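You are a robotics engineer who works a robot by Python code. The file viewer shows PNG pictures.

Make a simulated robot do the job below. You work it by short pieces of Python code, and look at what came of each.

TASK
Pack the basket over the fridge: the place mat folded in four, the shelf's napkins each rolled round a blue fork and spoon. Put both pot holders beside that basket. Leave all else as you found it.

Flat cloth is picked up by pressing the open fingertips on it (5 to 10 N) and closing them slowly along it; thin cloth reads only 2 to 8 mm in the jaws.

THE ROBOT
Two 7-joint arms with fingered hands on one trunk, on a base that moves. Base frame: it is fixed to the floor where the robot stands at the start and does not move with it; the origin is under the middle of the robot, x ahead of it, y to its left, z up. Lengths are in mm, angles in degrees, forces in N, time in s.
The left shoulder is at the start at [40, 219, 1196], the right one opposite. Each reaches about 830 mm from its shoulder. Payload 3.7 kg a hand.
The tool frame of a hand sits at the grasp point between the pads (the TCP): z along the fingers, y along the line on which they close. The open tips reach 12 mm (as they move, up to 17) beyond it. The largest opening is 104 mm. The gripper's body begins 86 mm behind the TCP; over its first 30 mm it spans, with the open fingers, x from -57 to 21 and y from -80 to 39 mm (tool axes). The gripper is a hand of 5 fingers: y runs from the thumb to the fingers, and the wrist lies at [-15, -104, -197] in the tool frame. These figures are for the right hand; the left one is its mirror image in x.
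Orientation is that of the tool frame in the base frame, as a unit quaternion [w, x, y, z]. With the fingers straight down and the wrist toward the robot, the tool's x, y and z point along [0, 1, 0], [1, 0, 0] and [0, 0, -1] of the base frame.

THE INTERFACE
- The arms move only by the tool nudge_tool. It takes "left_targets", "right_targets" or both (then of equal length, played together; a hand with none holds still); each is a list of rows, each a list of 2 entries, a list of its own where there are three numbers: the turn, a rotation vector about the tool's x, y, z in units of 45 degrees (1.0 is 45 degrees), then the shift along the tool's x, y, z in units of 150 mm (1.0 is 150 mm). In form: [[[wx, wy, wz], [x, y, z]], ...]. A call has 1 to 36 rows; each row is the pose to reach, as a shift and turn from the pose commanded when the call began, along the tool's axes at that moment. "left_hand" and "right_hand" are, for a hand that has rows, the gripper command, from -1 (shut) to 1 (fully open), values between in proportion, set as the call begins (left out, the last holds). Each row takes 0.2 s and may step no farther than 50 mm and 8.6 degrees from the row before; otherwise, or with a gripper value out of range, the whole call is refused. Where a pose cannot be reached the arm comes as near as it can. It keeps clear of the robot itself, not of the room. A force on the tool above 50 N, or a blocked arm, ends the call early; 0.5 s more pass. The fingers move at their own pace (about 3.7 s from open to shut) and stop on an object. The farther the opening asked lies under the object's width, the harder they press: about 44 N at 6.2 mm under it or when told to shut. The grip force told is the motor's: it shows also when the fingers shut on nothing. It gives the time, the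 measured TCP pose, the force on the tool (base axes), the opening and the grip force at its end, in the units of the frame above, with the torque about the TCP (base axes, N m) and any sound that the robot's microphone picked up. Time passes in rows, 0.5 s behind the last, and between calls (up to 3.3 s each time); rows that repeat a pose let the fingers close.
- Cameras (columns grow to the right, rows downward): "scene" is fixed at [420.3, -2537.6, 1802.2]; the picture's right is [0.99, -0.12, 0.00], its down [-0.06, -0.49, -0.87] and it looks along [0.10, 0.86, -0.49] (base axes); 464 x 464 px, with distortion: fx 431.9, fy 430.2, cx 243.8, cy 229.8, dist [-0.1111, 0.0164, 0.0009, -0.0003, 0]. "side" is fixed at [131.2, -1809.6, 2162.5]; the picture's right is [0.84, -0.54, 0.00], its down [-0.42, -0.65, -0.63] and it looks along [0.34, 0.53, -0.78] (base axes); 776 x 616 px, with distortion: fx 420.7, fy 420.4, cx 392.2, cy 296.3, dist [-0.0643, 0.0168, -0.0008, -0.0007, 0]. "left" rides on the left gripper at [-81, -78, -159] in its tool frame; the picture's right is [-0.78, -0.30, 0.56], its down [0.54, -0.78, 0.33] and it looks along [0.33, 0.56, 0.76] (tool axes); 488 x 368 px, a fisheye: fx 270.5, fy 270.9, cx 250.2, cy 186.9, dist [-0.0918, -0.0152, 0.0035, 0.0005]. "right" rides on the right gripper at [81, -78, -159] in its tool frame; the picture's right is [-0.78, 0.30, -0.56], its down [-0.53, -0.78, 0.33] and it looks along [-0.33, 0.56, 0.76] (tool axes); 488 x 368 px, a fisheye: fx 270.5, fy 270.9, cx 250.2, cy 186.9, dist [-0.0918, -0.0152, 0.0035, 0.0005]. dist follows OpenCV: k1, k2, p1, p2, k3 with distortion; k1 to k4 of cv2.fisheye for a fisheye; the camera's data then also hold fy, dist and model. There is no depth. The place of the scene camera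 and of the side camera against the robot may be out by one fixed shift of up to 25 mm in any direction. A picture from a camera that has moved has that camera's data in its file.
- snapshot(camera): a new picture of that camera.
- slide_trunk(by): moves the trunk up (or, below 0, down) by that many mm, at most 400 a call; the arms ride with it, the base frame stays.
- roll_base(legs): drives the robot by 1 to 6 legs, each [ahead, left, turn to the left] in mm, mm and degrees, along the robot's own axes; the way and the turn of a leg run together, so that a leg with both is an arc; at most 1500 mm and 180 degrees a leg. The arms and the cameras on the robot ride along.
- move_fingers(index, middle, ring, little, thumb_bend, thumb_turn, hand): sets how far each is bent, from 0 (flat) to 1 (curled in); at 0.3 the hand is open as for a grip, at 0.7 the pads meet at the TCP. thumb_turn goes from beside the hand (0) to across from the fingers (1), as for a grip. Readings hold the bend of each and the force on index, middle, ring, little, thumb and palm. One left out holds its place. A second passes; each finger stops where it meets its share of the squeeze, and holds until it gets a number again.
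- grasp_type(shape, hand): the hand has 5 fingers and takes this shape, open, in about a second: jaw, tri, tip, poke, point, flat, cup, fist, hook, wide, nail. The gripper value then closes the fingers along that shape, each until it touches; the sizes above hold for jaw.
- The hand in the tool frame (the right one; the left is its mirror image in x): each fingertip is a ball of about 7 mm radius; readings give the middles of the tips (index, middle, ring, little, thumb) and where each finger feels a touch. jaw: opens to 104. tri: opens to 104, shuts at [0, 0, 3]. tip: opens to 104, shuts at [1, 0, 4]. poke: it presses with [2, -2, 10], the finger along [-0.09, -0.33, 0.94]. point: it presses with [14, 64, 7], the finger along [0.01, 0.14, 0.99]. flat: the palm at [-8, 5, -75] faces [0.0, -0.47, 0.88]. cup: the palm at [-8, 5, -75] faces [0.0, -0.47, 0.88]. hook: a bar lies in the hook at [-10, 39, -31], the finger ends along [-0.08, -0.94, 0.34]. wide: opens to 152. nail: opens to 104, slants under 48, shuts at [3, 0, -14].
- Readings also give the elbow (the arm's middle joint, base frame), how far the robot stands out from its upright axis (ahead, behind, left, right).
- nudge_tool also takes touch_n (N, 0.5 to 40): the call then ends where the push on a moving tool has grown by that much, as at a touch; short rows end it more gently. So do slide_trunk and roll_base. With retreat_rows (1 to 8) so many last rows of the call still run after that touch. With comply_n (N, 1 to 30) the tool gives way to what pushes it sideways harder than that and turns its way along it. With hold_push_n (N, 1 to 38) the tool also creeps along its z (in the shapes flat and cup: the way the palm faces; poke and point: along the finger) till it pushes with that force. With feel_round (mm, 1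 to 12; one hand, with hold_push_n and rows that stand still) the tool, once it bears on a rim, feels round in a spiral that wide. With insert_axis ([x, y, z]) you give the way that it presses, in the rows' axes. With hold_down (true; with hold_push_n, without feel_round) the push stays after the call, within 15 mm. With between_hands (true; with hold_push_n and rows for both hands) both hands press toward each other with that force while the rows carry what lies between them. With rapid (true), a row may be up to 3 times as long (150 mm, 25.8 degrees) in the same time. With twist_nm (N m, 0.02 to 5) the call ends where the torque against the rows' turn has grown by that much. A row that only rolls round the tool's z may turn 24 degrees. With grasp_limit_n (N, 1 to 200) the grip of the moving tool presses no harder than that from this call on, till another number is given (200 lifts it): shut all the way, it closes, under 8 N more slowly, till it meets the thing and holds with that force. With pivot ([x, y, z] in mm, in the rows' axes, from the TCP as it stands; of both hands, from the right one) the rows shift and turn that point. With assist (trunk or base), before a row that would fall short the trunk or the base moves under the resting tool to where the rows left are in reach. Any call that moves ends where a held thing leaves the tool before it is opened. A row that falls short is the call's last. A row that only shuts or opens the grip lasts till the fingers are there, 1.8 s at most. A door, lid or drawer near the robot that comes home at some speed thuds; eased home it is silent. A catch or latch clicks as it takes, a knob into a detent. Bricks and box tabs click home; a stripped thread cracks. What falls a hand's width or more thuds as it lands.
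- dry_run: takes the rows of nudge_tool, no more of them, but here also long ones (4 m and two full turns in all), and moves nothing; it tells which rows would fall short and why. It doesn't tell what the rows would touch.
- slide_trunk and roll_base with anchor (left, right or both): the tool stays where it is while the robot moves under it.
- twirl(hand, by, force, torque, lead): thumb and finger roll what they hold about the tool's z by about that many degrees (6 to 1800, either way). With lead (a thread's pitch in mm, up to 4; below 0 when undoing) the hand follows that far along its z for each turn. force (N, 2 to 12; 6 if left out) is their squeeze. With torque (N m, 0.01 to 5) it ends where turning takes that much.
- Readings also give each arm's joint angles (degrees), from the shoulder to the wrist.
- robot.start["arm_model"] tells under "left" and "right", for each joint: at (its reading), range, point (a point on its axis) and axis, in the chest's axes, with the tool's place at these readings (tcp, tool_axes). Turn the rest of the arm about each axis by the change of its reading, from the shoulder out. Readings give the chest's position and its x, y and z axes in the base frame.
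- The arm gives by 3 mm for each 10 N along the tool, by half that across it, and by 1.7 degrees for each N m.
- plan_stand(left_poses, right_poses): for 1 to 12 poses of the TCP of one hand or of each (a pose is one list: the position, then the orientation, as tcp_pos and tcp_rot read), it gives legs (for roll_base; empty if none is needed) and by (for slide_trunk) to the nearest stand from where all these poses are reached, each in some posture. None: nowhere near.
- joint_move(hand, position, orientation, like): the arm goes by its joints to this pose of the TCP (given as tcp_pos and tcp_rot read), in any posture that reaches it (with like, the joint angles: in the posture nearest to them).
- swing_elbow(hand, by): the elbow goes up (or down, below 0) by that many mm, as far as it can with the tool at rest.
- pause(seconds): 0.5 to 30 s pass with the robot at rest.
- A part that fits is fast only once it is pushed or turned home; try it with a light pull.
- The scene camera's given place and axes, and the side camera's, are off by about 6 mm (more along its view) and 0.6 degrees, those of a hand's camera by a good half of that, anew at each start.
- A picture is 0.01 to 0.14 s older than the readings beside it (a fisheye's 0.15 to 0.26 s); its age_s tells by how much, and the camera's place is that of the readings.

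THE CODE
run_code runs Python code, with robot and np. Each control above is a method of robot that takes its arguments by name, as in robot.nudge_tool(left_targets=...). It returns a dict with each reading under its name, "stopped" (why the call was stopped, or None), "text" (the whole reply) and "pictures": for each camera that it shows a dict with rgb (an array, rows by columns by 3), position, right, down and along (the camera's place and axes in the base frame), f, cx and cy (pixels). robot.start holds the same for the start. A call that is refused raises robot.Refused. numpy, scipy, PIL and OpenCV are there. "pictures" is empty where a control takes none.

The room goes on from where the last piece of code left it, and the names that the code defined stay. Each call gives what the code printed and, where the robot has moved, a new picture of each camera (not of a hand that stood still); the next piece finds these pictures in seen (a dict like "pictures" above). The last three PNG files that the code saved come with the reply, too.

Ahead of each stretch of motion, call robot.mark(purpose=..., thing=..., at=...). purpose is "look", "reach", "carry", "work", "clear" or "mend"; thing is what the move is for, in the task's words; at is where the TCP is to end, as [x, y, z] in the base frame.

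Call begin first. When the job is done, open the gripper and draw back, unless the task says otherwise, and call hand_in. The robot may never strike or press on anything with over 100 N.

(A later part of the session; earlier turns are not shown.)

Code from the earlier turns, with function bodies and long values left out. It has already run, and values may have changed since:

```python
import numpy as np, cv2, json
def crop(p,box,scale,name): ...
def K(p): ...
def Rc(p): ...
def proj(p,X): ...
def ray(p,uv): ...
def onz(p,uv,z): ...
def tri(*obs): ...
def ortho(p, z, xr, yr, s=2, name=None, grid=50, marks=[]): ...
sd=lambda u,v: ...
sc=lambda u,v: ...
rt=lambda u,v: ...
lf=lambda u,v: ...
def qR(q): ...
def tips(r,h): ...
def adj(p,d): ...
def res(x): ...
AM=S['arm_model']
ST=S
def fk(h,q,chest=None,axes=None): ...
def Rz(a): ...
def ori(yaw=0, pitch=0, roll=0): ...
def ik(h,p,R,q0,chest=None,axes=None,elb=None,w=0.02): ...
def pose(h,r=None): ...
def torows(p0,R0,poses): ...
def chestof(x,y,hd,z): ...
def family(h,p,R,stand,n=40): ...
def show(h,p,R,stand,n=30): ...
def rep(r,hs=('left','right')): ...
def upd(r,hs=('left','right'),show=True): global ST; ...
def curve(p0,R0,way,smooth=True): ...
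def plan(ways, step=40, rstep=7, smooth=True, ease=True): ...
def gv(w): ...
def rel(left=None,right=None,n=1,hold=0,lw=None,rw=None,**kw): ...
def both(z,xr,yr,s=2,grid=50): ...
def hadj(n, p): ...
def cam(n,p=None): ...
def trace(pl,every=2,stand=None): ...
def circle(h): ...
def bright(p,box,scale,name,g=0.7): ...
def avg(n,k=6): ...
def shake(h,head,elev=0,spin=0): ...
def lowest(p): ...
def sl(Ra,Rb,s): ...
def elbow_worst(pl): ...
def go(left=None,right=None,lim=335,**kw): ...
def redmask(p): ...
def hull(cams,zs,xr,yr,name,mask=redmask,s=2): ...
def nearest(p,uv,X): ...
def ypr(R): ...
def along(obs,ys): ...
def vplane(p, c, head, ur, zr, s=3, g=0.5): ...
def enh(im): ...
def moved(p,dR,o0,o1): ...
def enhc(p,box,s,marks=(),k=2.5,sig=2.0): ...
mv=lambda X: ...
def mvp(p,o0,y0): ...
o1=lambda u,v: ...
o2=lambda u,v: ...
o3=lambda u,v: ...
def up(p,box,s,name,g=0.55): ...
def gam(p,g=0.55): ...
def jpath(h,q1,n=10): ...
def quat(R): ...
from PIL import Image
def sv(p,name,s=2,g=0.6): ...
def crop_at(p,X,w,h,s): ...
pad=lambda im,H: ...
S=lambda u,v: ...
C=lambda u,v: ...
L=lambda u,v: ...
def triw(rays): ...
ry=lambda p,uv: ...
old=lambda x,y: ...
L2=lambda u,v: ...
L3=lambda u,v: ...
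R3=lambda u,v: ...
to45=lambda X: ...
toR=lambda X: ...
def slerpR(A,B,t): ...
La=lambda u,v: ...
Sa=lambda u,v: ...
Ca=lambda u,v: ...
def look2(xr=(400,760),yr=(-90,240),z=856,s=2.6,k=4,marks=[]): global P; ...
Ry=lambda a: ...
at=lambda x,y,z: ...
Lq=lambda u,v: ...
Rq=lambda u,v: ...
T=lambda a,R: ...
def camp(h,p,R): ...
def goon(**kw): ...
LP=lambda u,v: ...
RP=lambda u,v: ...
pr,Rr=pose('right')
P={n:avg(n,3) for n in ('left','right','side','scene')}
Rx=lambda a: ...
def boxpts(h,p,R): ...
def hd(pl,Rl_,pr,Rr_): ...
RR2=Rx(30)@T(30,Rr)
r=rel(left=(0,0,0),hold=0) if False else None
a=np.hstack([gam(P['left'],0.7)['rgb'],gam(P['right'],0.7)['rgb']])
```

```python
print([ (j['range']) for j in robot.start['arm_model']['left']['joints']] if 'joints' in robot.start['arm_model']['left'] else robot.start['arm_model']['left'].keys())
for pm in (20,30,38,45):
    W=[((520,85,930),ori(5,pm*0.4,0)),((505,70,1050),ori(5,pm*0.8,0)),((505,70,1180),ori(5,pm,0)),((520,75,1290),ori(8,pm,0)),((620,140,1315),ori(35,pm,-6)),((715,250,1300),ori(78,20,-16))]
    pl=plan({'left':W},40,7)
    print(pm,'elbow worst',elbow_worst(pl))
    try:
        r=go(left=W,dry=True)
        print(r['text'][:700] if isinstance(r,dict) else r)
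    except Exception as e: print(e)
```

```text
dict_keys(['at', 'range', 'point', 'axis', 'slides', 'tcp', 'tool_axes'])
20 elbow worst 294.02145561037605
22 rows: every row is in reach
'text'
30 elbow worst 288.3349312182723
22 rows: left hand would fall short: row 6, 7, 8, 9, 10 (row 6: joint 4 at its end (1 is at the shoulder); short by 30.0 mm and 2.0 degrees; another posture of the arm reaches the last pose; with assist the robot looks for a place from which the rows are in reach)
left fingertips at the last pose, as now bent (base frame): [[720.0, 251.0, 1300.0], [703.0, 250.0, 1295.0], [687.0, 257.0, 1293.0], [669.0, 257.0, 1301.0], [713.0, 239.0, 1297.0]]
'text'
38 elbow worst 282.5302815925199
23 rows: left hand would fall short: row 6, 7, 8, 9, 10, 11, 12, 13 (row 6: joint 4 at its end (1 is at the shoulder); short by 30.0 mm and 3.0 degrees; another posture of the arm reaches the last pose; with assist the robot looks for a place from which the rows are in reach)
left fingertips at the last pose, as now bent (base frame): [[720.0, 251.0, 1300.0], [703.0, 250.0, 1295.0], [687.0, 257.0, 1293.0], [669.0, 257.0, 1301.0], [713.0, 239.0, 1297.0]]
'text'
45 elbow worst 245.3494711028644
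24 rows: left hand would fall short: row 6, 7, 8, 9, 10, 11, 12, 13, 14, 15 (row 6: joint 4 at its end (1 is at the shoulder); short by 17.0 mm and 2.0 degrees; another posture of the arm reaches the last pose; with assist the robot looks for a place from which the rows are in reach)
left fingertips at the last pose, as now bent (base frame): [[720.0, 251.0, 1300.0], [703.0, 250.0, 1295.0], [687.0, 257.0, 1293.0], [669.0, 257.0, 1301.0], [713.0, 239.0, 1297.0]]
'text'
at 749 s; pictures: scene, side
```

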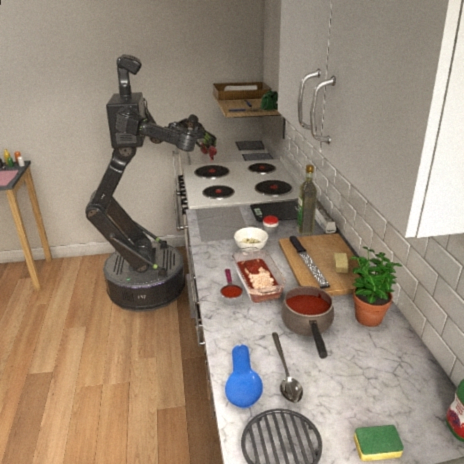

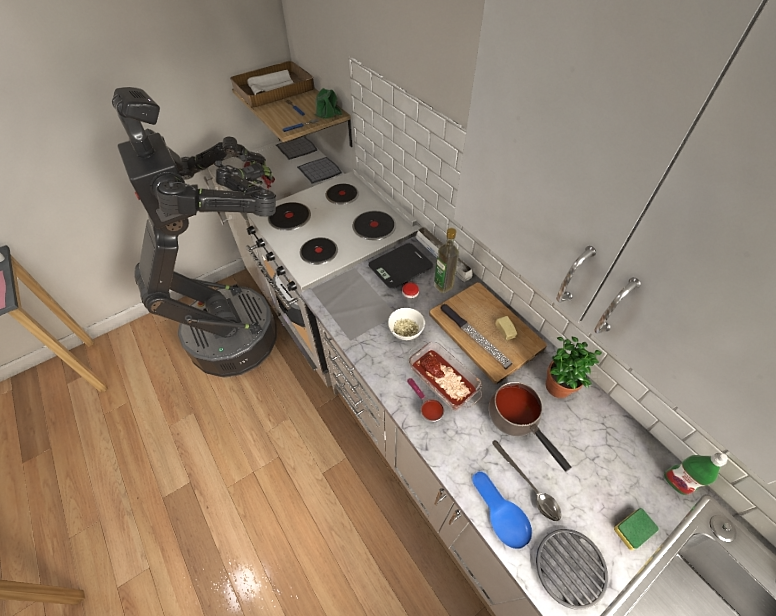

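```python
print(np.array(AM['left']['range']).round())
q0=np.array(ST['left_joint angles']); _,_,pts=ik('left',*pose('left'),q0); print(np.array(pts).round())
def circ(p,R_):
    S=pts0[1]; W=p+R_@np.array([15,-104,-197.]); a=np.linalg.norm(pts0[3]-pts0[1]); b=np.linalg.norm(pts0[5]-pts0[3]); d=np.linalg.norm(W-S); u=(W-S)/d
    t=(a*a-b*b+d*d)/(2*d); r=np.sqrt(max(a*a-t*t,0)); C=S+u*t
    return round(C[1]+r*np.sqrt(1-u[1]**2)),round(d)
pts0=np.array(pts)
pm=20
W=[((520,85,930),ori(5,pm*0.4,0)),((505,70,1050),ori(5,pm*0.8,0)),((505,70,1180),ori(5,pm,0)),((520,75,1290),ori(8,pm,0)),((620,140,1315),ori(35,pm,-6)),((715,250,1300),ori(78,20,-16))]
pl=plan({'left':W},40,7); trace(pl,1); print([circ(p,R_) for p,R_ in pl['left']])
```

```text
[[ -66.  170.]
 [ -23.  147.]
 [-147.  147.]
 [   2.  144.]
 [-164.  164.]
 [-115.  115.]
 [-172.  172.]]
[[ 104.   -3. 1224.]
 [ 104.   65. 1224.]
 [ 128.  116. 1147.]
 [ 204.  229.  970.]
 [ 288.  192.  998.]
 [ 439.   98. 1087.]
 [ 473.  101. 1043.]]
l [533.  89. 905.] [ 15.  33. -18. 120.  17. -86.  34.] 0.0 E [192. 234. 969.] W [ 417.   94. 1096.]
l [518.  83. 940.] [ 13.  34. -17. 129.  14. -88.  37.] 0.0 E [182. 240. 970.] W [ 384.   87. 1119.]
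l [511.  77. 978.] [ 16.  34. -16. 134.  15. -94.  37.] 0.0 E [197. 239. 974.] W [ 369.   80. 1151.]
l [ 506.   72. 1017.] [  21.   34.  -16.  138.   16. -100.   38.] 0.0 E [218. 236. 982.] W [ 357.   74. 1183.]
l [ 505.   70. 1056.] [  27.   33.  -16.  140.   18. -106.   37.] 0.0 E [245. 233. 994.] W [ 349.   71. 1216.]
l [ 505.   70. 1095.] [  35.   32.  -15.  141.   21. -113.   37.] 0.0 E [ 278.  227. 1013.] W [ 346.   71. 1252.]
l [ 505.   70. 1134.] [  48.   41.  -22.  140.   33. -113.   48.] 0.0 E [ 298.  267. 1073.] W [ 342.   71. 1288.]
l [ 505.   70. 1173.] [  60.   46.  -28.  138.   42. -113.   54.] 0.0 E [ 311.  285. 1125.] W [ 339.   71. 1323.]
l [ 506.   70. 1212.] [  73.   48.  -34.  135.   50. -113.   59.] 0.0 E [ 319.  295. 1176.] W [ 340.   69. 1362.]
l [ 510.   72. 1251.] [  84.   49.  -40.  129.   55. -113.   60.] 0.0 E [ 323.  296. 1218.] W [ 344.   67. 1401.]
l [ 519.   75. 1289.] [  94.   48.  -44.  123.   58. -113.   59.] 0.0 E [ 325.  291. 1252.] W [ 353.   67. 1439.]
l [ 536.   83. 1300.] [  99.   48.  -51.  118.   56. -113.   63.] 0.0 E [ 325.  289. 1271.] W [ 370.   60. 1448.]
l [ 563.  100. 1308.] [ 100.   46.  -54.  112.   51. -113.   64.] 0.0 E [ 330.  282. 1276.] W [ 400.   61. 1455.]
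l [ 594.  120. 1313.] [ 101.   44.  -57.  104.   46. -112.   65.] 0.0 E [ 336.  275. 1280.] W [ 434.   66. 1460.]
l [ 619.  139. 1315.] [ 101.   43.  -59.   97.   42. -111.   66.] 0.0 E [ 342.  267. 1283.] W [ 465.   70. 1462.]
l [ 637.  156. 1315.] [ 102.   41.  -61.   92.   38. -111.   69.] 0.0 E [ 348.  260. 1285.] W [ 489.   71. 1460.]
l [ 655.  172. 1315.] [ 102.   39.  -63.   86.   34. -111.   72.] 0.0 E [ 354.  251. 1287.] W [ 514.   73. 1458.]
l [ 671.  189. 1314.] [ 103.   37.  -64.   80.   30. -111.   74.] 0.0 E [ 361.  240. 1290.] W [ 540.   77. 1455.]
l [ 686.  206. 1312.] [ 103.   34.  -66.   73.   27. -110.   77.] 0.0 E [ 368.  229. 1292.] W [ 565.   81. 1452.]
l [ 699.  224. 1308.] [ 103.   32.  -67.   65.   24. -109.   80.] 0.0 E [ 375.  215. 1295.] W [ 590.   87. 1448.]
l [ 710.  241. 1303.] [ 104.   29.  -68.   57.   21. -108.   83.] 0.0 E [ 382.  201. 1298.] W [ 614.   95. 1443.]
l [ 715.  250. 1300.] [ 104.   27.  -69.   52.   20. -107.   85.] 0.0 E [ 385.  192. 1300.] W [ 626.  100. 1440.]
[(334, 340), (343, 300), (345, 275), (346, 257), (348, 246), (348, 244), (347, 247), (345, 256), (340, 274), (332, 299), (323, 329), (313, 349), (303, 376), (293, 406), (283, 433), (274, 452), (263, 473), (252, 494), (238, 515), (224, 536), (207, 556), (199, 566)]
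at 749 s; pictures: none, as the robot has not moved
```

```python
qb=np.array([104,27,-69,52,20,-107,85.])
for p_ in [(735,240,1218),(735,270,1240),(735,290,1275),(745,240,1218)]:
  for pit in (0,10,20):
    out=[]
    for rol in (-6,-10,-14,-18,-22):
        R_=ori(80,pit,rol); q,e,pts=ik('left',np.array(p_,float),R_,qb); out.append((rol,circ(np.array(p_,float),R_)[1],round(e,1),int(q[3])))
    print(p_,pit,out)
W=[((528,70,930),ori(2,6,0)),((520,35,1030),ori(-3,13,0)),((520,25,1160),ori(-3,18,0)),((528,35,1280),ori(0,20,0)),((620,120,1315),ori(32,20,-5)),((720,265,1305),ori(78,20,-14))]
pl=plan({'left':W},40,7); print([circ(p,R_) for p,R_ in pl['left']]); _=go(left=W,dry=True)
pr=np.array([480,-250,1040.]); Rp=ori(15,25,0); print([hd(p,R_,pr,Rp) for p,R_ in pl['left']])
```

```text
(735, 240, 1218) 0 [(-6, 613, np.float64(0.9), 8), (-10, 600, np.float64(0.0), 29), (-14, 587, np.float64(0.0), 40), (-18, 574, np.float64(0.0), 48), (-22, 561, np.float64(0.0), 54)]
(735, 240, 1218) 10 [(-6, 600, np.float64(0.0), 29), (-10, 588, np.float64(0.0), 39), (-14, 576, np.float64(0.0), 46), (-18, 564, np.float64(0.0), 52), (-22, 553, np.float64(0.0), 58)]
(735, 240, 1218) 20 [(-6, 590, np.float64(0.0), 38), (-10, 579, np.float64(0.0), 44), (-14, 569, np.float64(0.0), 50), (-18, 559, np.float64(0.0), 55), (-22, 549, np.float64(0.0), 59)]
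(735, 270, 1240) 0 [(-6, 625, np.float64(8.0), 7), (-10, 612, np.float64(0.3), 10), (-14, 599, np.float64(0.0), 30), (-18, 586, np.float64(0.0), 40), (-22, 573, np.float64(0.0), 48)]
(735, 270, 1240) 10 [(-6, 610, np.float64(0.1), 16), (-10, 598, np.float64(0.0), 31), (-14, 586, np.float64(0.0), 40), (-18, 574, np.float64(0.0), 47), (-22, 563, np.float64(0.0), 53)]
(735, 270, 1240) 20 [(-6, 597, np.float64(0.0), 32), (-10, 587, np.float64(0.0), 40), (-14, 577, np.float64(0.0), 46), (-18, 567, np.float64(0.0), 51), (-22, 557, np.float64(0.0), 56)]
(735, 290, 1275) 0 [(-6, 641, np.float64(17.9), 7), (-10, 628, np.float64(10.3), 7), (-14, 616, np.float64(2.5), 7), (-18, 603, np.float64(0.0), 26), (-22, 590, np.float64(0.0), 37)]
(735, 290, 1275) 10 [(-6, 624, np.float64(7.7), 7), (-10, 613, np.float64(0.7), 8), (-14, 601, np.float64(0.0), 28), (-18, 589, np.float64(0.0), 38), (-22, 578, np.float64(0.0), 45)]
(735, 290, 1275) 20 [(-6, 609, np.float64(0.1), 17), (-10, 599, np.float64(0.0), 30), (-14, 589, np.float64(0.0), 38), (-18, 579, np.float64(0.0), 44), (-22, 569, np.float64(0.0), 50)]
(745, 240, 1218) 0 [(-6, 622, np.float64(6.6), 7), (-10, 609, np.float64(0.1), 17), (-14, 596, np.float64(0.0), 33), (-18, 583, np.float64(0.0), 42), (-22, 570, np.float64(0.0), 50)]
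(745, 240, 1218) 10 [(-6, 610, np.float64(0.1), 16), (-10, 598, np.float64(0.0), 31), (-14, 586, np.float64(0.0), 40), (-18, 574, np.float64(0.0), 47), (-22, 562, np.float64(0.0), 53)]
(745, 240, 1218) 20 [(-6, 599, np.float64(0.0), 30), (-10, 589, np.float64(0.0), 38), (-14, 579, np.float64(0.0), 45), (-18, 569, np.float64(0.0), 50), (-22, 559, np.float64(0.0), 55)]
[(331, 345), (334, 313), (333, 293), (333, 278), (332, 269), (330, 266), (328, 268), (326, 275), (322, 290), (317, 310), (312, 332), (303, 347), (296, 369), (289, 394), (281, 419), (273, 439), (266, 457), (257, 477), (247, 498), (235, 520), (220, 543), (201, 567), (189, 579)]
23 rows: every row is in reach
[np.float64(188.0), np.float64(181.0), np.float64(158.0), np.float64(140.0), np.float64(136.0), np.float64(142.0), np.float64(158.0), np.float64(182.0), np.float64(211.0), np.float64(243.0), np.float64(275.0), np.float64(286.0), np.float64(299.0), np.float64(317.0), np.float64(340.0), np.float64(355.0), np.float64(372.0), np.float64(381.0), np.float64(388.0), np.float64(399.0), np.float64(414.0), np.float64(432.0), np.float64(442.0)]
at 749 s; pictures: scene, side
```

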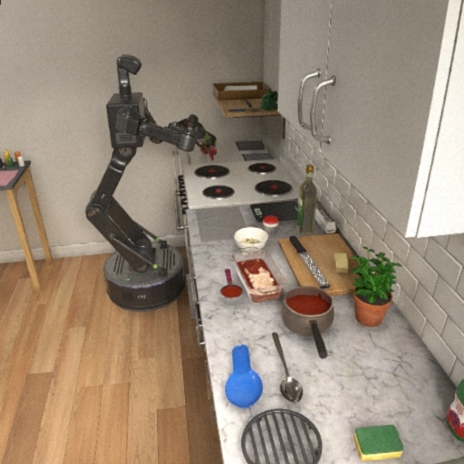

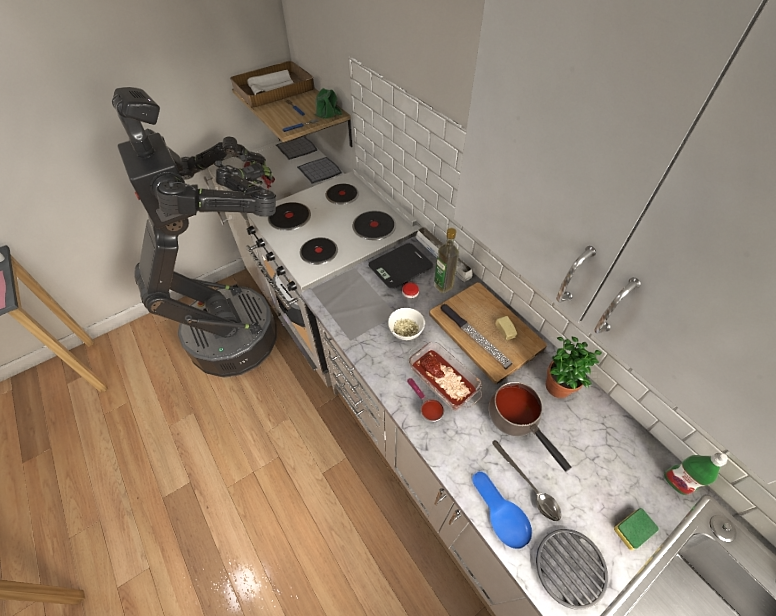

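```python
robot.mark(purpose='carry',thing='red napkin roll',at=[735,240,1218])
r=go(left=[((528,70,930),ori(2,6,0))],right=[((490,-250,1040),ori(15,25,0))],step=25,rstep=5)
r=go(left=[((520,35,1030),ori(-3,13,0)),((520,25,1160),ori(-3,18,0)),((528,35,1280),ori(0,20,0)),((560,65,1312),ori(12,20,-1))],step=26,rstep=5,hold=1)
P={n:avg(n,3) for n in ('left','side','scene')}
b=crop_at(P['side'],(640,150,1280),70,60,8); i1=enhc(P['side'],b,7)
b=crop_at(P['scene'],(640,150,1280),60,60,8); i2=enhc(P['scene'],b,7)
Image.fromarray(np.hstack([i1,i2])).save('s.png'); sv(P['left'],'l.png',2,0.7)
```

```text
t 751.3 stopped: None
  left [527.8  69.3 930.1] ypr [2.3 6.  0.2] F [-0.2, -0.2, -0.2] w 0.0 g 43.8 ff [1.1, 1.0, 0.2, 0.1, 0.7, 0.0] 
      q [ 16.  33. -19. 125.  17. -88.  34.] elb [197.0, 231.0, 970.0]
  right [ 490.3 -250.2 1039.9] ypr [14.7 25.1 -0. ] F [0.0, 0.6, -0.2] w 26.7 g 0.0 ff [0.0, 0.1, 0.0, 0.0, 0.0, 0.0] 
      q [  86.   49. -100.  143.   16.  -79.   90.] elb [325.0, -601.9, 1206.0]
  base [64.0, -155.8, 0.1] chest z 1223.0 ["left joints allow a turn about the tool's z of: [230.0, -70.0]", "right joints allow a turn about the tool's z of: [70.0, -60.0]", 'stops so far: 1']
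t 755.8 stopped: None
  left [ 559.1   66.7 1312.4] ypr [12.3 20.  -1.2] F [-0.5, -0.5, 0.0] w 0.0 g 44.3 ff [1.2, 1.1, 0.3, 0.0, 0.6, 0.0] 
      q [  97.   42.  -48.  112.   52. -113.   58.] elb [346.2, 265.0, 1268.2]
  base [64.0, -155.8, 0.1] chest z 1223.5 ["left joints allow a turn about the tool's z of: [170.0, -130.0]", 'stops so far: 1']
at 756 s; pictures: scene, right, left, side, s.png, l.png
```

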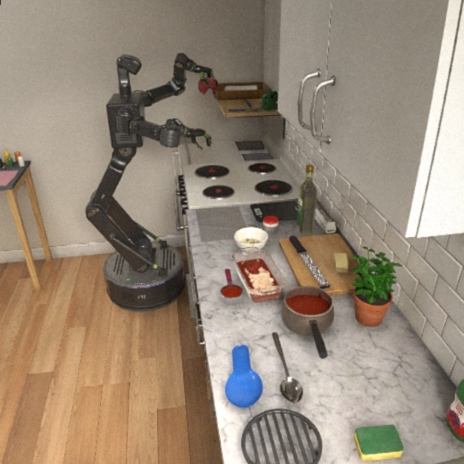

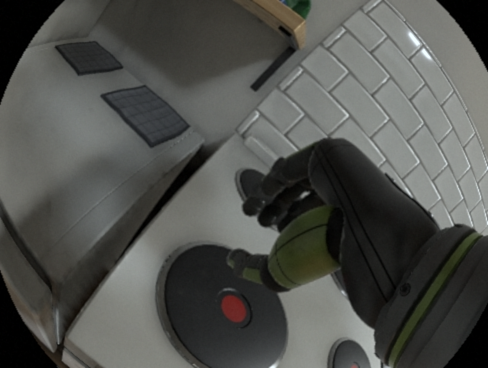

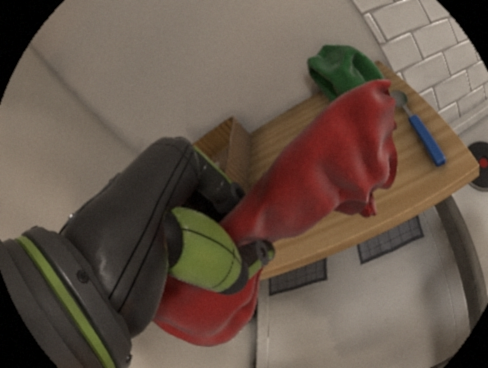

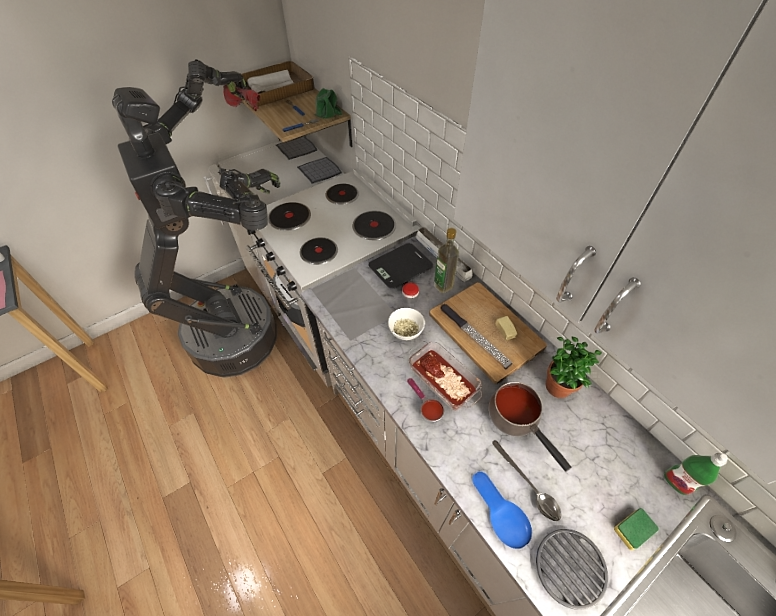

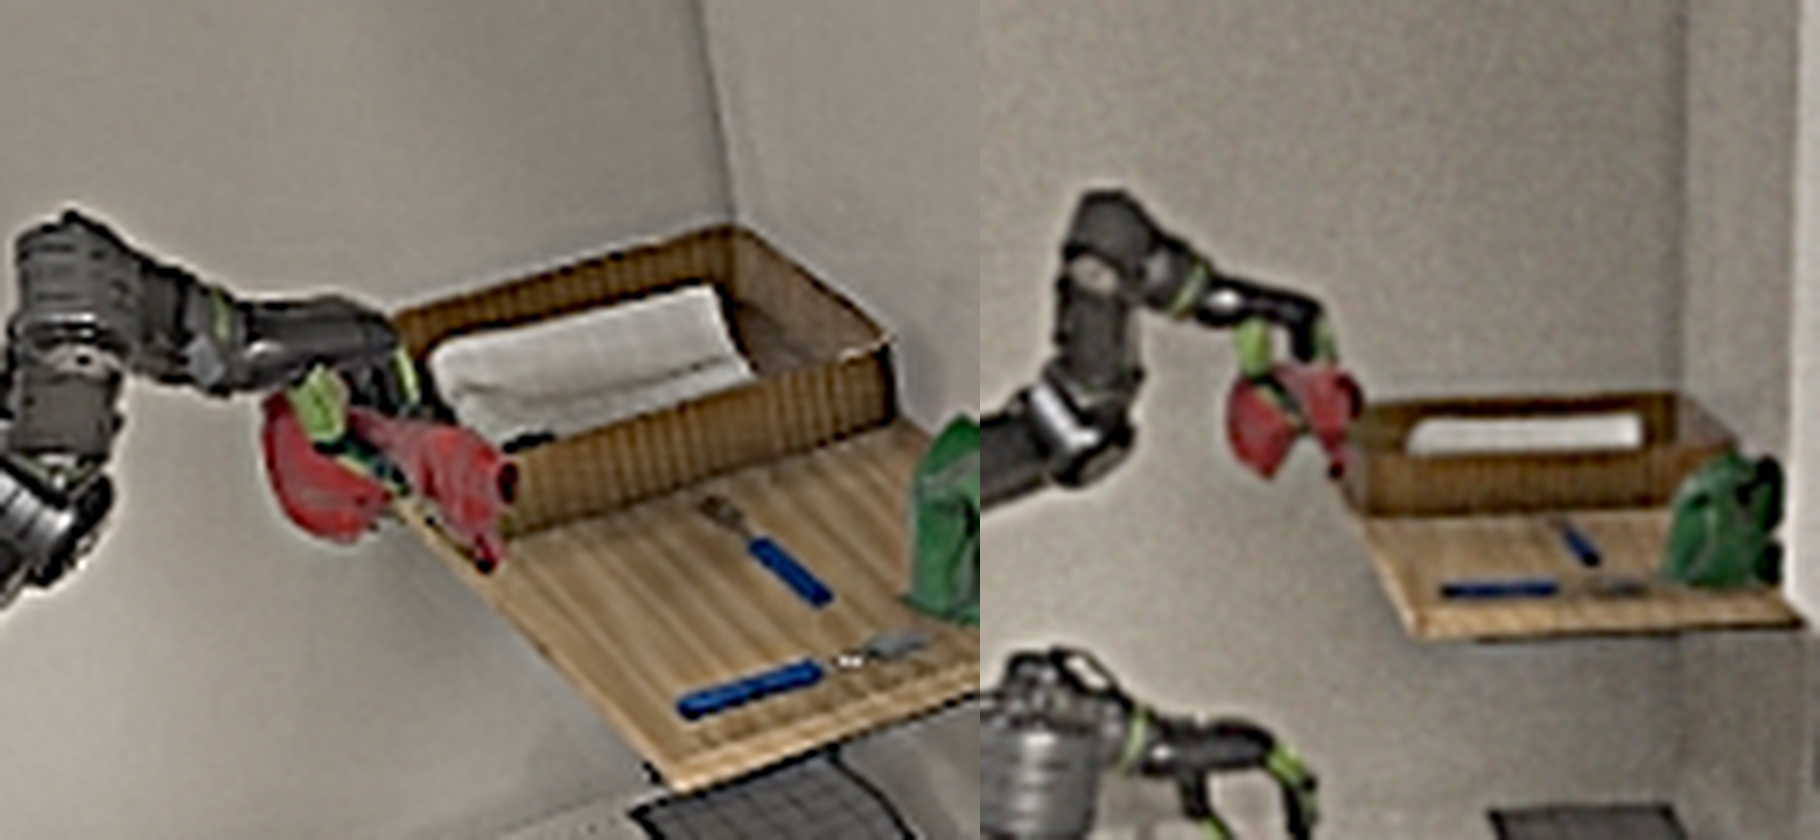

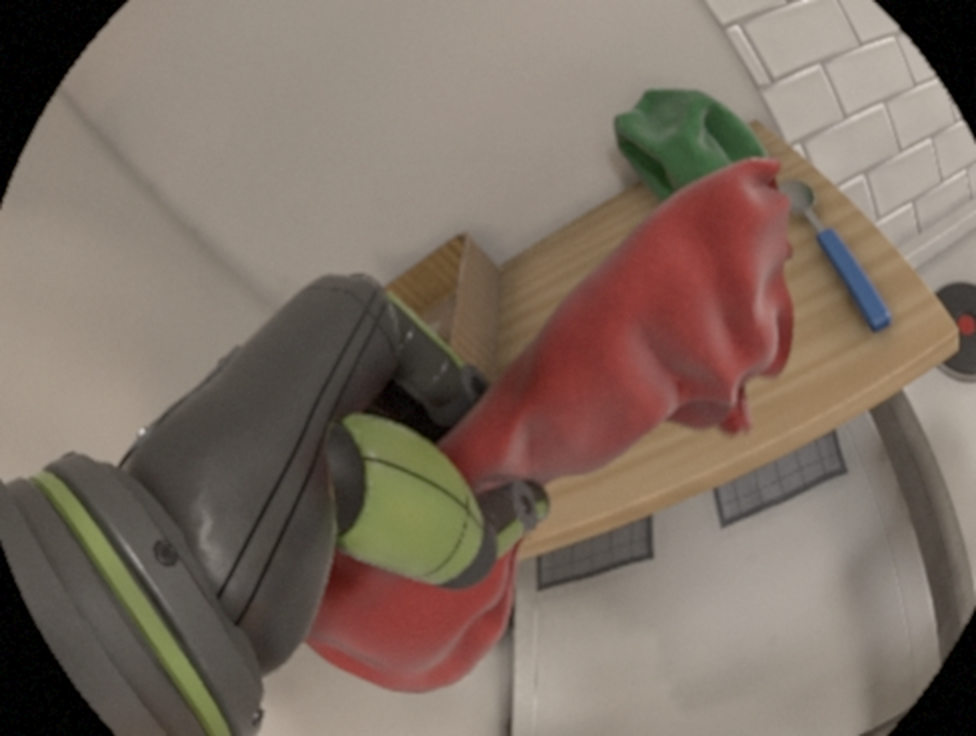

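```python
W=[((630,135,1328),ori(36,20,-5)),((700,235,1325),ori(66,20,-12)),((735,290,1298),ori(80,20,-17))]
_=go(left=W,dry=True)
r=go(left=W,step=24,rstep=6,hold=1)
P={n:avg(n,4) for n in ('left','side','scene')}
b=crop_at(P['side'],(740,280,1280),60,50,8); i1=enhc(P['side'],b,8)
b=crop_at(P['scene'],(740,280,1280),50,50,8); i2=enhc(P['scene'],b,8)
Image.fromarray(np.hstack([i1,i2])).save('s.png'); sv(P['left'],'l.png',2,0.7)
a=ortho(gam(P['left'],0.7),1215,(560,960),(140,460),2.4,grid=20); b=ortho(gam(P['left'],0.7),1310,(560,960),(140,460),2.4,grid=20); Image.fromarray(np.hstack([a,b])).save('o.png')
```

```text
12 rows: every row is in reach
t 763.8 stopped: None
  left [ 734.6  288.7 1298.5] ypr [ 86.1  19.2 -18.4] F [-0.3, -0.4, 0.0] w 0.0 g 44.1 ff [2.4, 1.0, 0.3, 0.0, 1.1, 0.1] 
      q [107.  26. -76.  42.  24. -99.  86.] elb [383.2, 188.1, 1314.1]
  base [64.0, -155.8, 0.1] chest z 1224.4 ["left joints allow a turn about the tool's z of: [120.0, -10.0]", 'stops so far: 1']
at 764 s; pictures: scene, left, side, s.png, l.png, o.png
```

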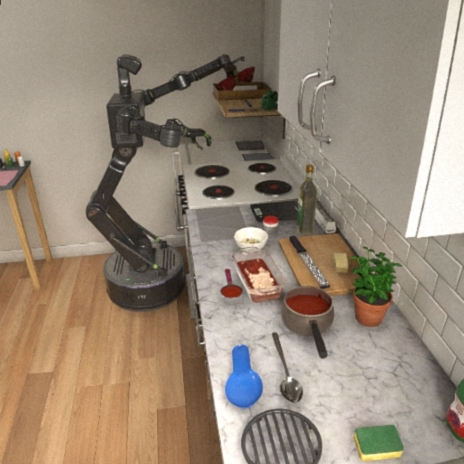

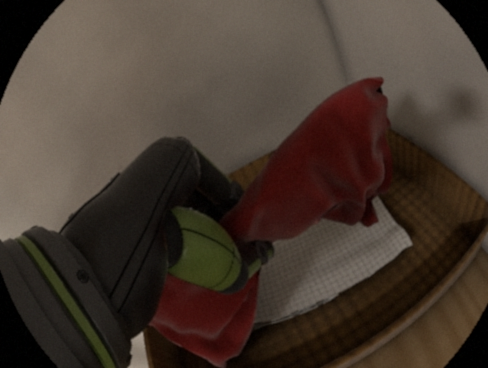

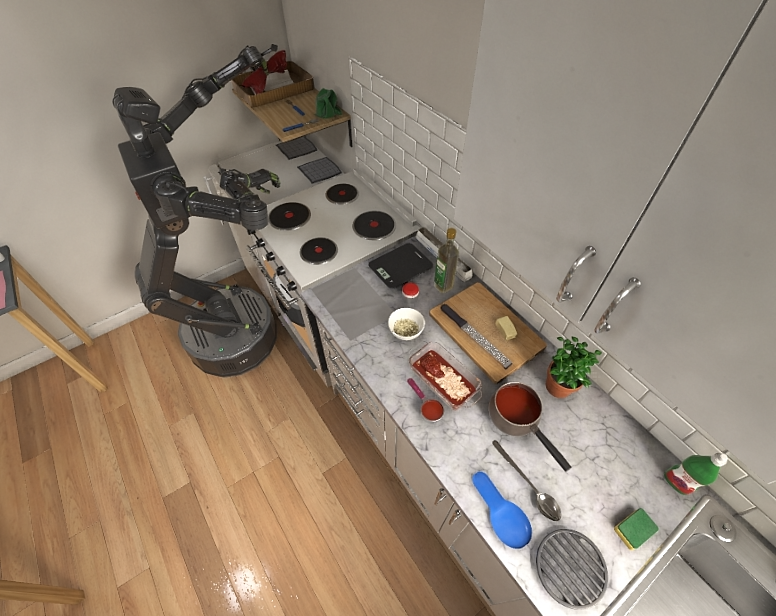

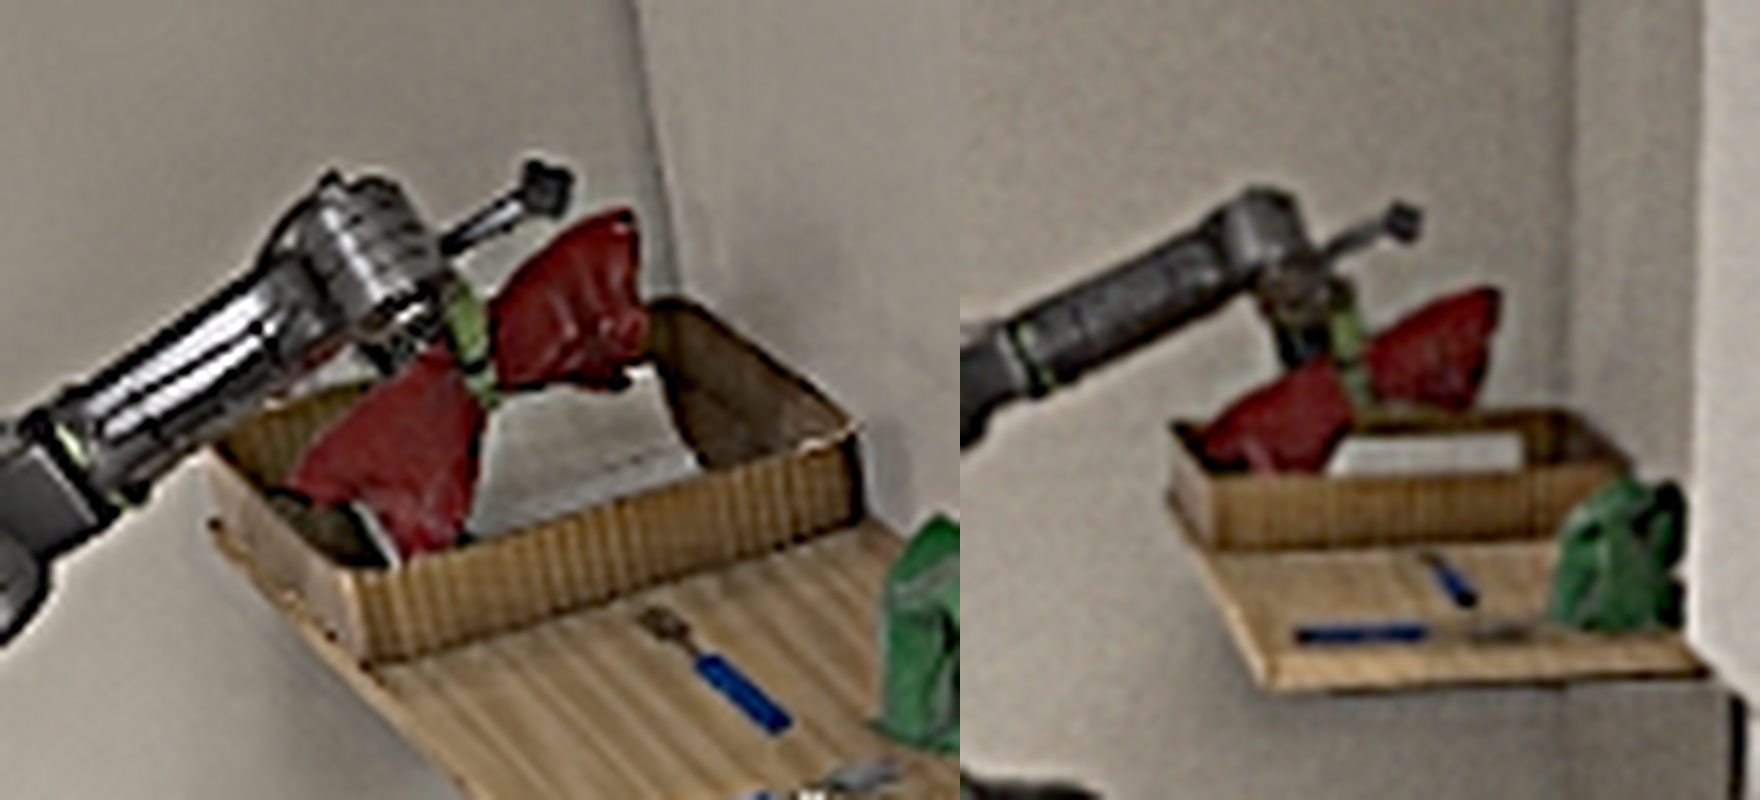

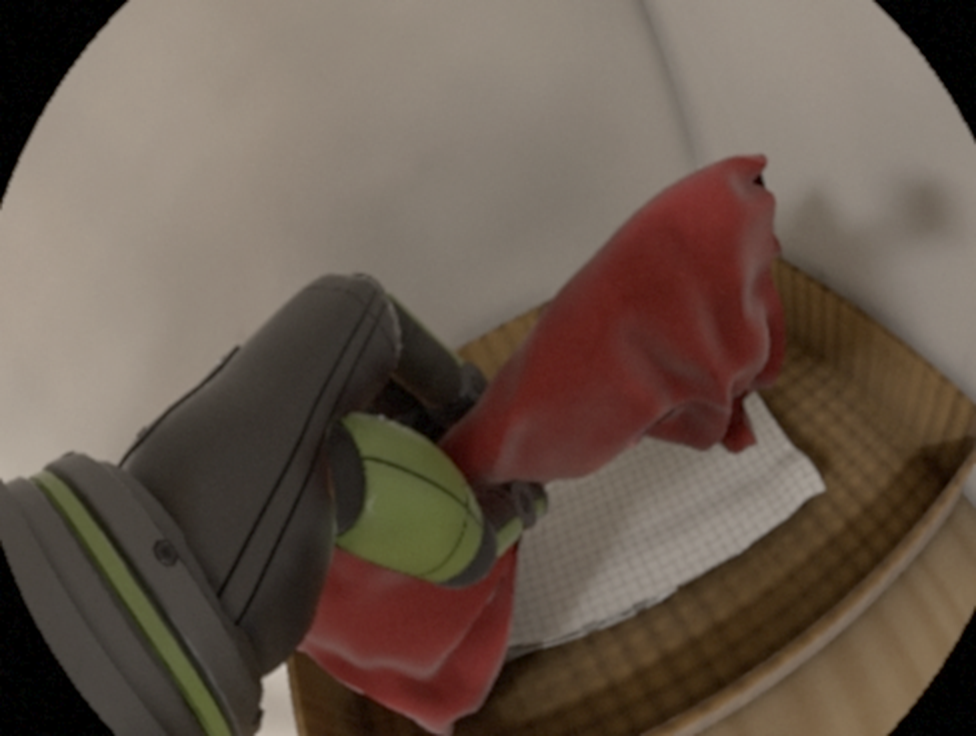

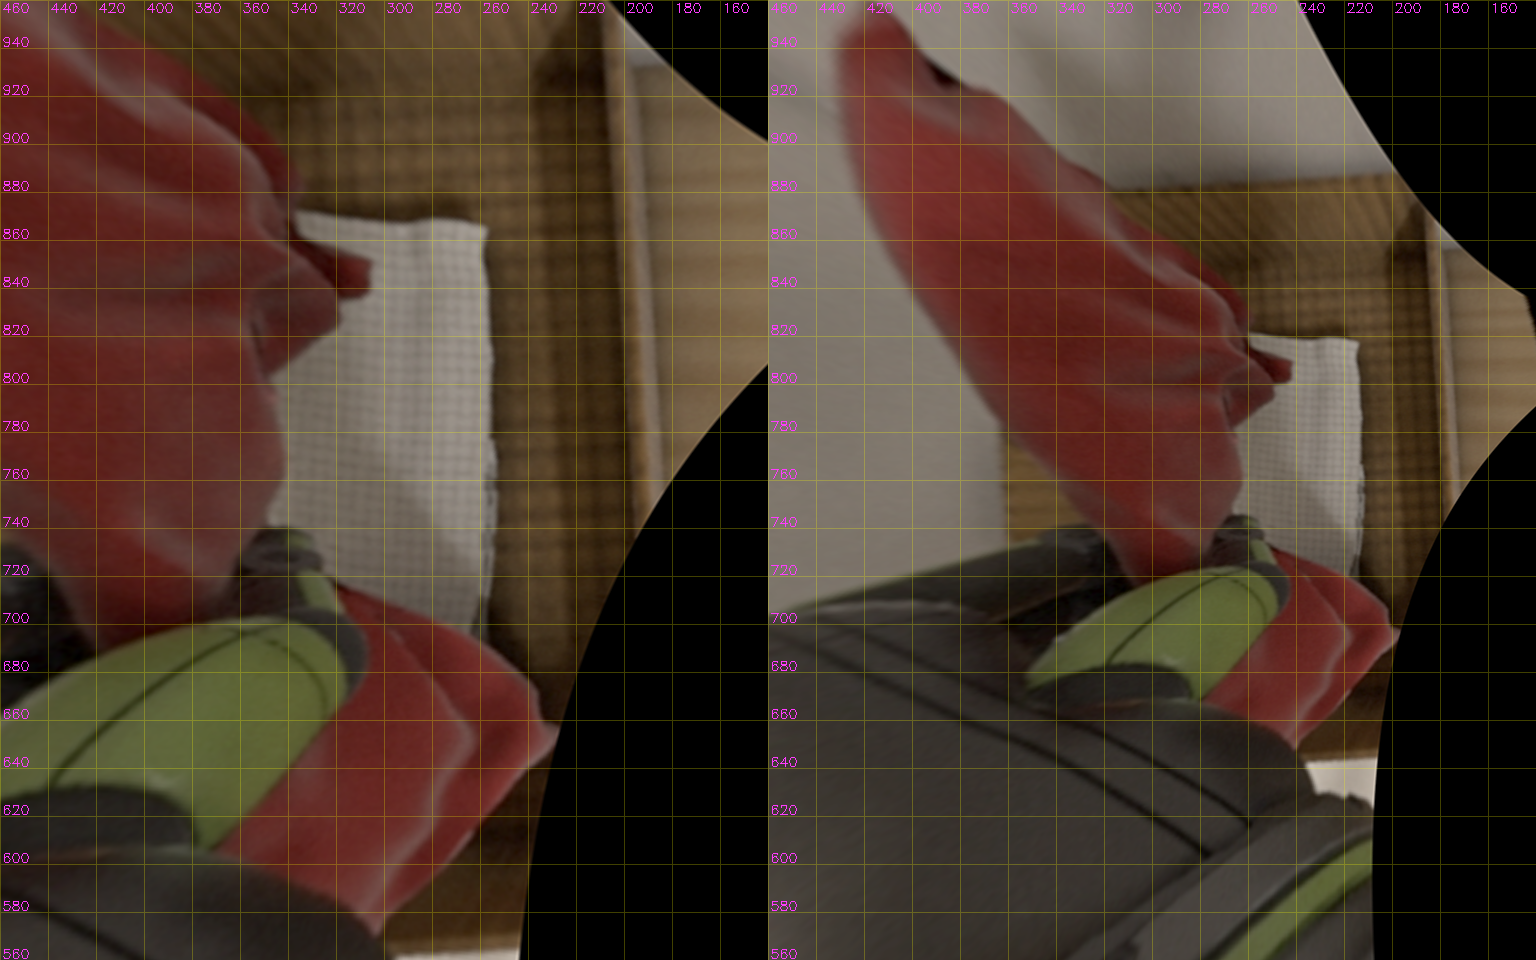

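```python
bs=crop_at(P['side'],(740,280,1280),60,50,8); bc=crop_at(P['scene'],(740,280,1280),50,50,8)
S=lambda u,v:(P['side'],(bs[0]+u/8-.5,bs[1]+v/8-.5)); C=lambda u,v:(P['scene'],(bc[0]+(u-960)/8-.5,bc[1]+v/8-.5)); L=lambda u,v:(P['left'],(u/2-.25,v/2-.25))
print('head tip',tri(S(628,210),C(1497,288),L(762,158)))
print('head low corner',tri(S(620,388),C(1455,412),L(742,448)))
print('handle end',tri(S(290,485),C(1200,450),L(302,650)))
print('flap corner',tri(S(410,560),L(442,730)))
print('thumb',tri(S(490,402),C(1362,397),L(535,515)), tips(ST,'left').round())
print('rim far right corner',tri(S(860,428),C(1630,468)), 'near right',tri(S(355,572),C(1215,478)))
for uv in [(700,722),(820,640),(920,550),(965,480)]: print(onz(P['left'],(uv[0]/2,uv[1]/2),1252).round())
for uv in [(560,715),(700,640),(820,545),(880,480)]: print(onz(P['left'],(uv[0]/2,uv[1]/2),1200).round())
```

```text
head tip (array([ 843.2,  271.2, 1376.5]), [3.2, 1.5, 4.3])
head low corner (array([ 812.9,  260.7, 1281. ]), [3.0, 5.2, 3.4])
handle end (array([ 606.9,  276.2, 1257.8]), [7.1, 5.4, 2.5])
flap corner (array([ 656.6,  228. , 1225.3]), [1.1, 1.1])
thumb (array([ 736.4,  272.3, 1289. ]), [3.9, 3.7, 1.8]) [[ 742.  291. 1298.]
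 [ 725.  289. 1291.]
 [ 708.  295. 1290.]
 [ 690.  294. 1297.]
 [ 735.  278. 1295.]]
rim far right corner (array([ 939.1,  192.8, 1248.3]), [1.9, 1.9]) near right (array([ 609.4,  179.4, 1249.7]), [0.2, 0.2])
[ 759.  182. 1252.]
[ 810.  185. 1252.]
[ 866.  186. 1252.]
[ 909.  192. 1252.]
[ 705.  224. 1200.]
[ 777.  230. 1200.]
[ 851.  238. 1200.]
[ 904.  246. 1200.]
at 764 s; pictures: none, as the robot has not moved
```

```python
robot.mark(purpose='carry',thing='red napkin roll',at=[755,242,1219])
r=upd(robot.roll_base(legs=[[0,0,-12]],anchor='left'))
_,_,pts0=ik('left',*pose('left'),np.array(ST['left_joint angles'])); print(pts0[1].round())
for p_ in [(755,242,1219),(755,290,1255),(755,335,1280)]:
  for pit in (0,10,20):
    print(p_,pit,[(rol,circ(np.array(p_,float),ori(80,pit,rol))[1]) for rol in (0,-4,-8,-12,-16)])
```

```text
t 766.0 stopped: None
  left [ 733.7  290.5 1298.7] ypr [ 86.1  19.1 -18.3] F [-0.4, -0.3, -0.1] w 0.0 g 44.4 ff [2.4, 0.9, 0.3, 0.1, 1.1, 0.0] 
      q [ 108.   49.  -78.   61.   25. -108.   87.] elb [401.0, 228.1, 1301.1]
  right [ 461.5 -335.4 1039.8] ypr [ 2.8 25.1 -0. ] F [0.2, -0.1, 0.0] w 26.7 g 0.1 ff [0.0, 0.0, 0.0, 0.0, 0.0, 0.1] 
      q [  86.   49. -100.  144.   16.  -79.   90.] elb [226.9, -646.0, 1207.1]
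  base [62.9, -154.9, -12.1] chest z 1225.3 ['stops so far: 1']
[ 149.   52. 1226.]
(755, 242, 1219) 0 [(0, 611), (-4, 598), (-8, 585), (-12, 572), (-16, 559)]
(755, 242, 1219) 10 [(0, 595), (-4, 583), (-8, 572), (-12, 560), (-16, 548)]
(755, 242, 1219) 20 [(0, 581), (-4, 571), (-8, 561), (-12, 551), (-16, 540)]
(755, 290, 1255) 0 [(0, 632), (-4, 619), (-8, 607), (-12, 594), (-16, 582)]
(755, 290, 1255) 10 [(0, 613), (-4, 601), (-8, 590), (-12, 579), (-16, 567)]
(755, 290, 1255) 20 [(0, 595), (-4, 586), (-8, 576), (-12, 566), (-16, 556)]
(755, 335, 1280) 0 [(0, 652), (-4, 640), (-8, 628), (-12, 616), (-16, 604)]
(755, 335, 1280) 10 [(0, 631), (-4, 620), (-8, 609), (-12, 598), (-16, 587)]
(755, 335, 1280) 20 [(0, 611), (-4, 601), (-8, 592), (-12, 582), (-16, 572)]
at 766 s; pictures: scene, right, side
```

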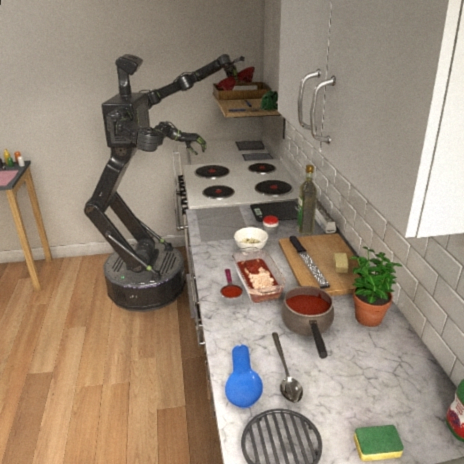

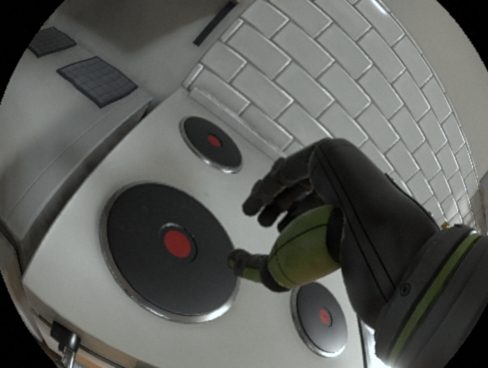

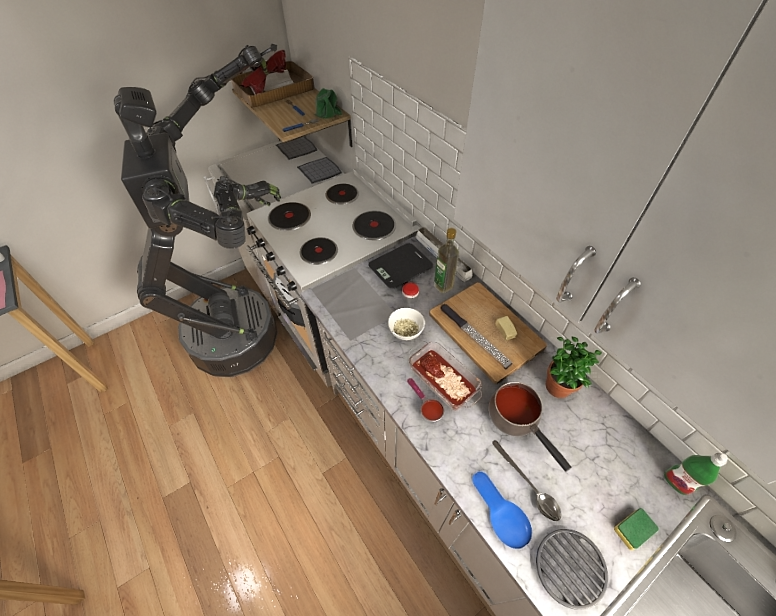

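```python
W=[((750,322,1302),ori(82,20,-13)),((755,334,1272),ori(82,20,-9)),((755,312,1242),ori(82,18,-6)),((755,280,1232),ori(82,12,-5))]
_=go(left=W,dry=True)
r=go(left=W,step=12,rstep=4,touch_n=4)
def lookb(k=4,c=(760,260,1240)):
    global P
    P={n:avg(n,k) for n in ('left','side','scene')}
    b=crop_at(P['side'],c,55,45,8); i1=enhc(P['side'],b,9)
    b=crop_at(P['scene'],c,45,45,8); i2=enhc(P['scene'],b,9)
    Image.fromarray(np.hstack([i1,i2])).save('s.png'); sv(P['left'],'l.png',2,0.6)
lookb()
```

```text
5 rows: every row is in reach
t 773.4 stopped: None
  left [ 755.3  280.2 1232.1] ypr [82.9 11.9 -4.9] F [-0.4, 0.0, 0.0] w 0.0 g 44.5 ff [2.4, 1.2, 0.2, 0.0, 1.0, 0.0] 
      q [ 104.   38.  -76.   39.   27. -104.   78.] elb [431.9, 177.1, 1292.8]
  base [62.9, -154.9, -12.0] chest z 1225.3 ["left joints allow a turn about the tool's z of: [120.0, -10.0]", 'stops so far: 1']
at 774 s; pictures: scene, left, side, s.png, l.png
```

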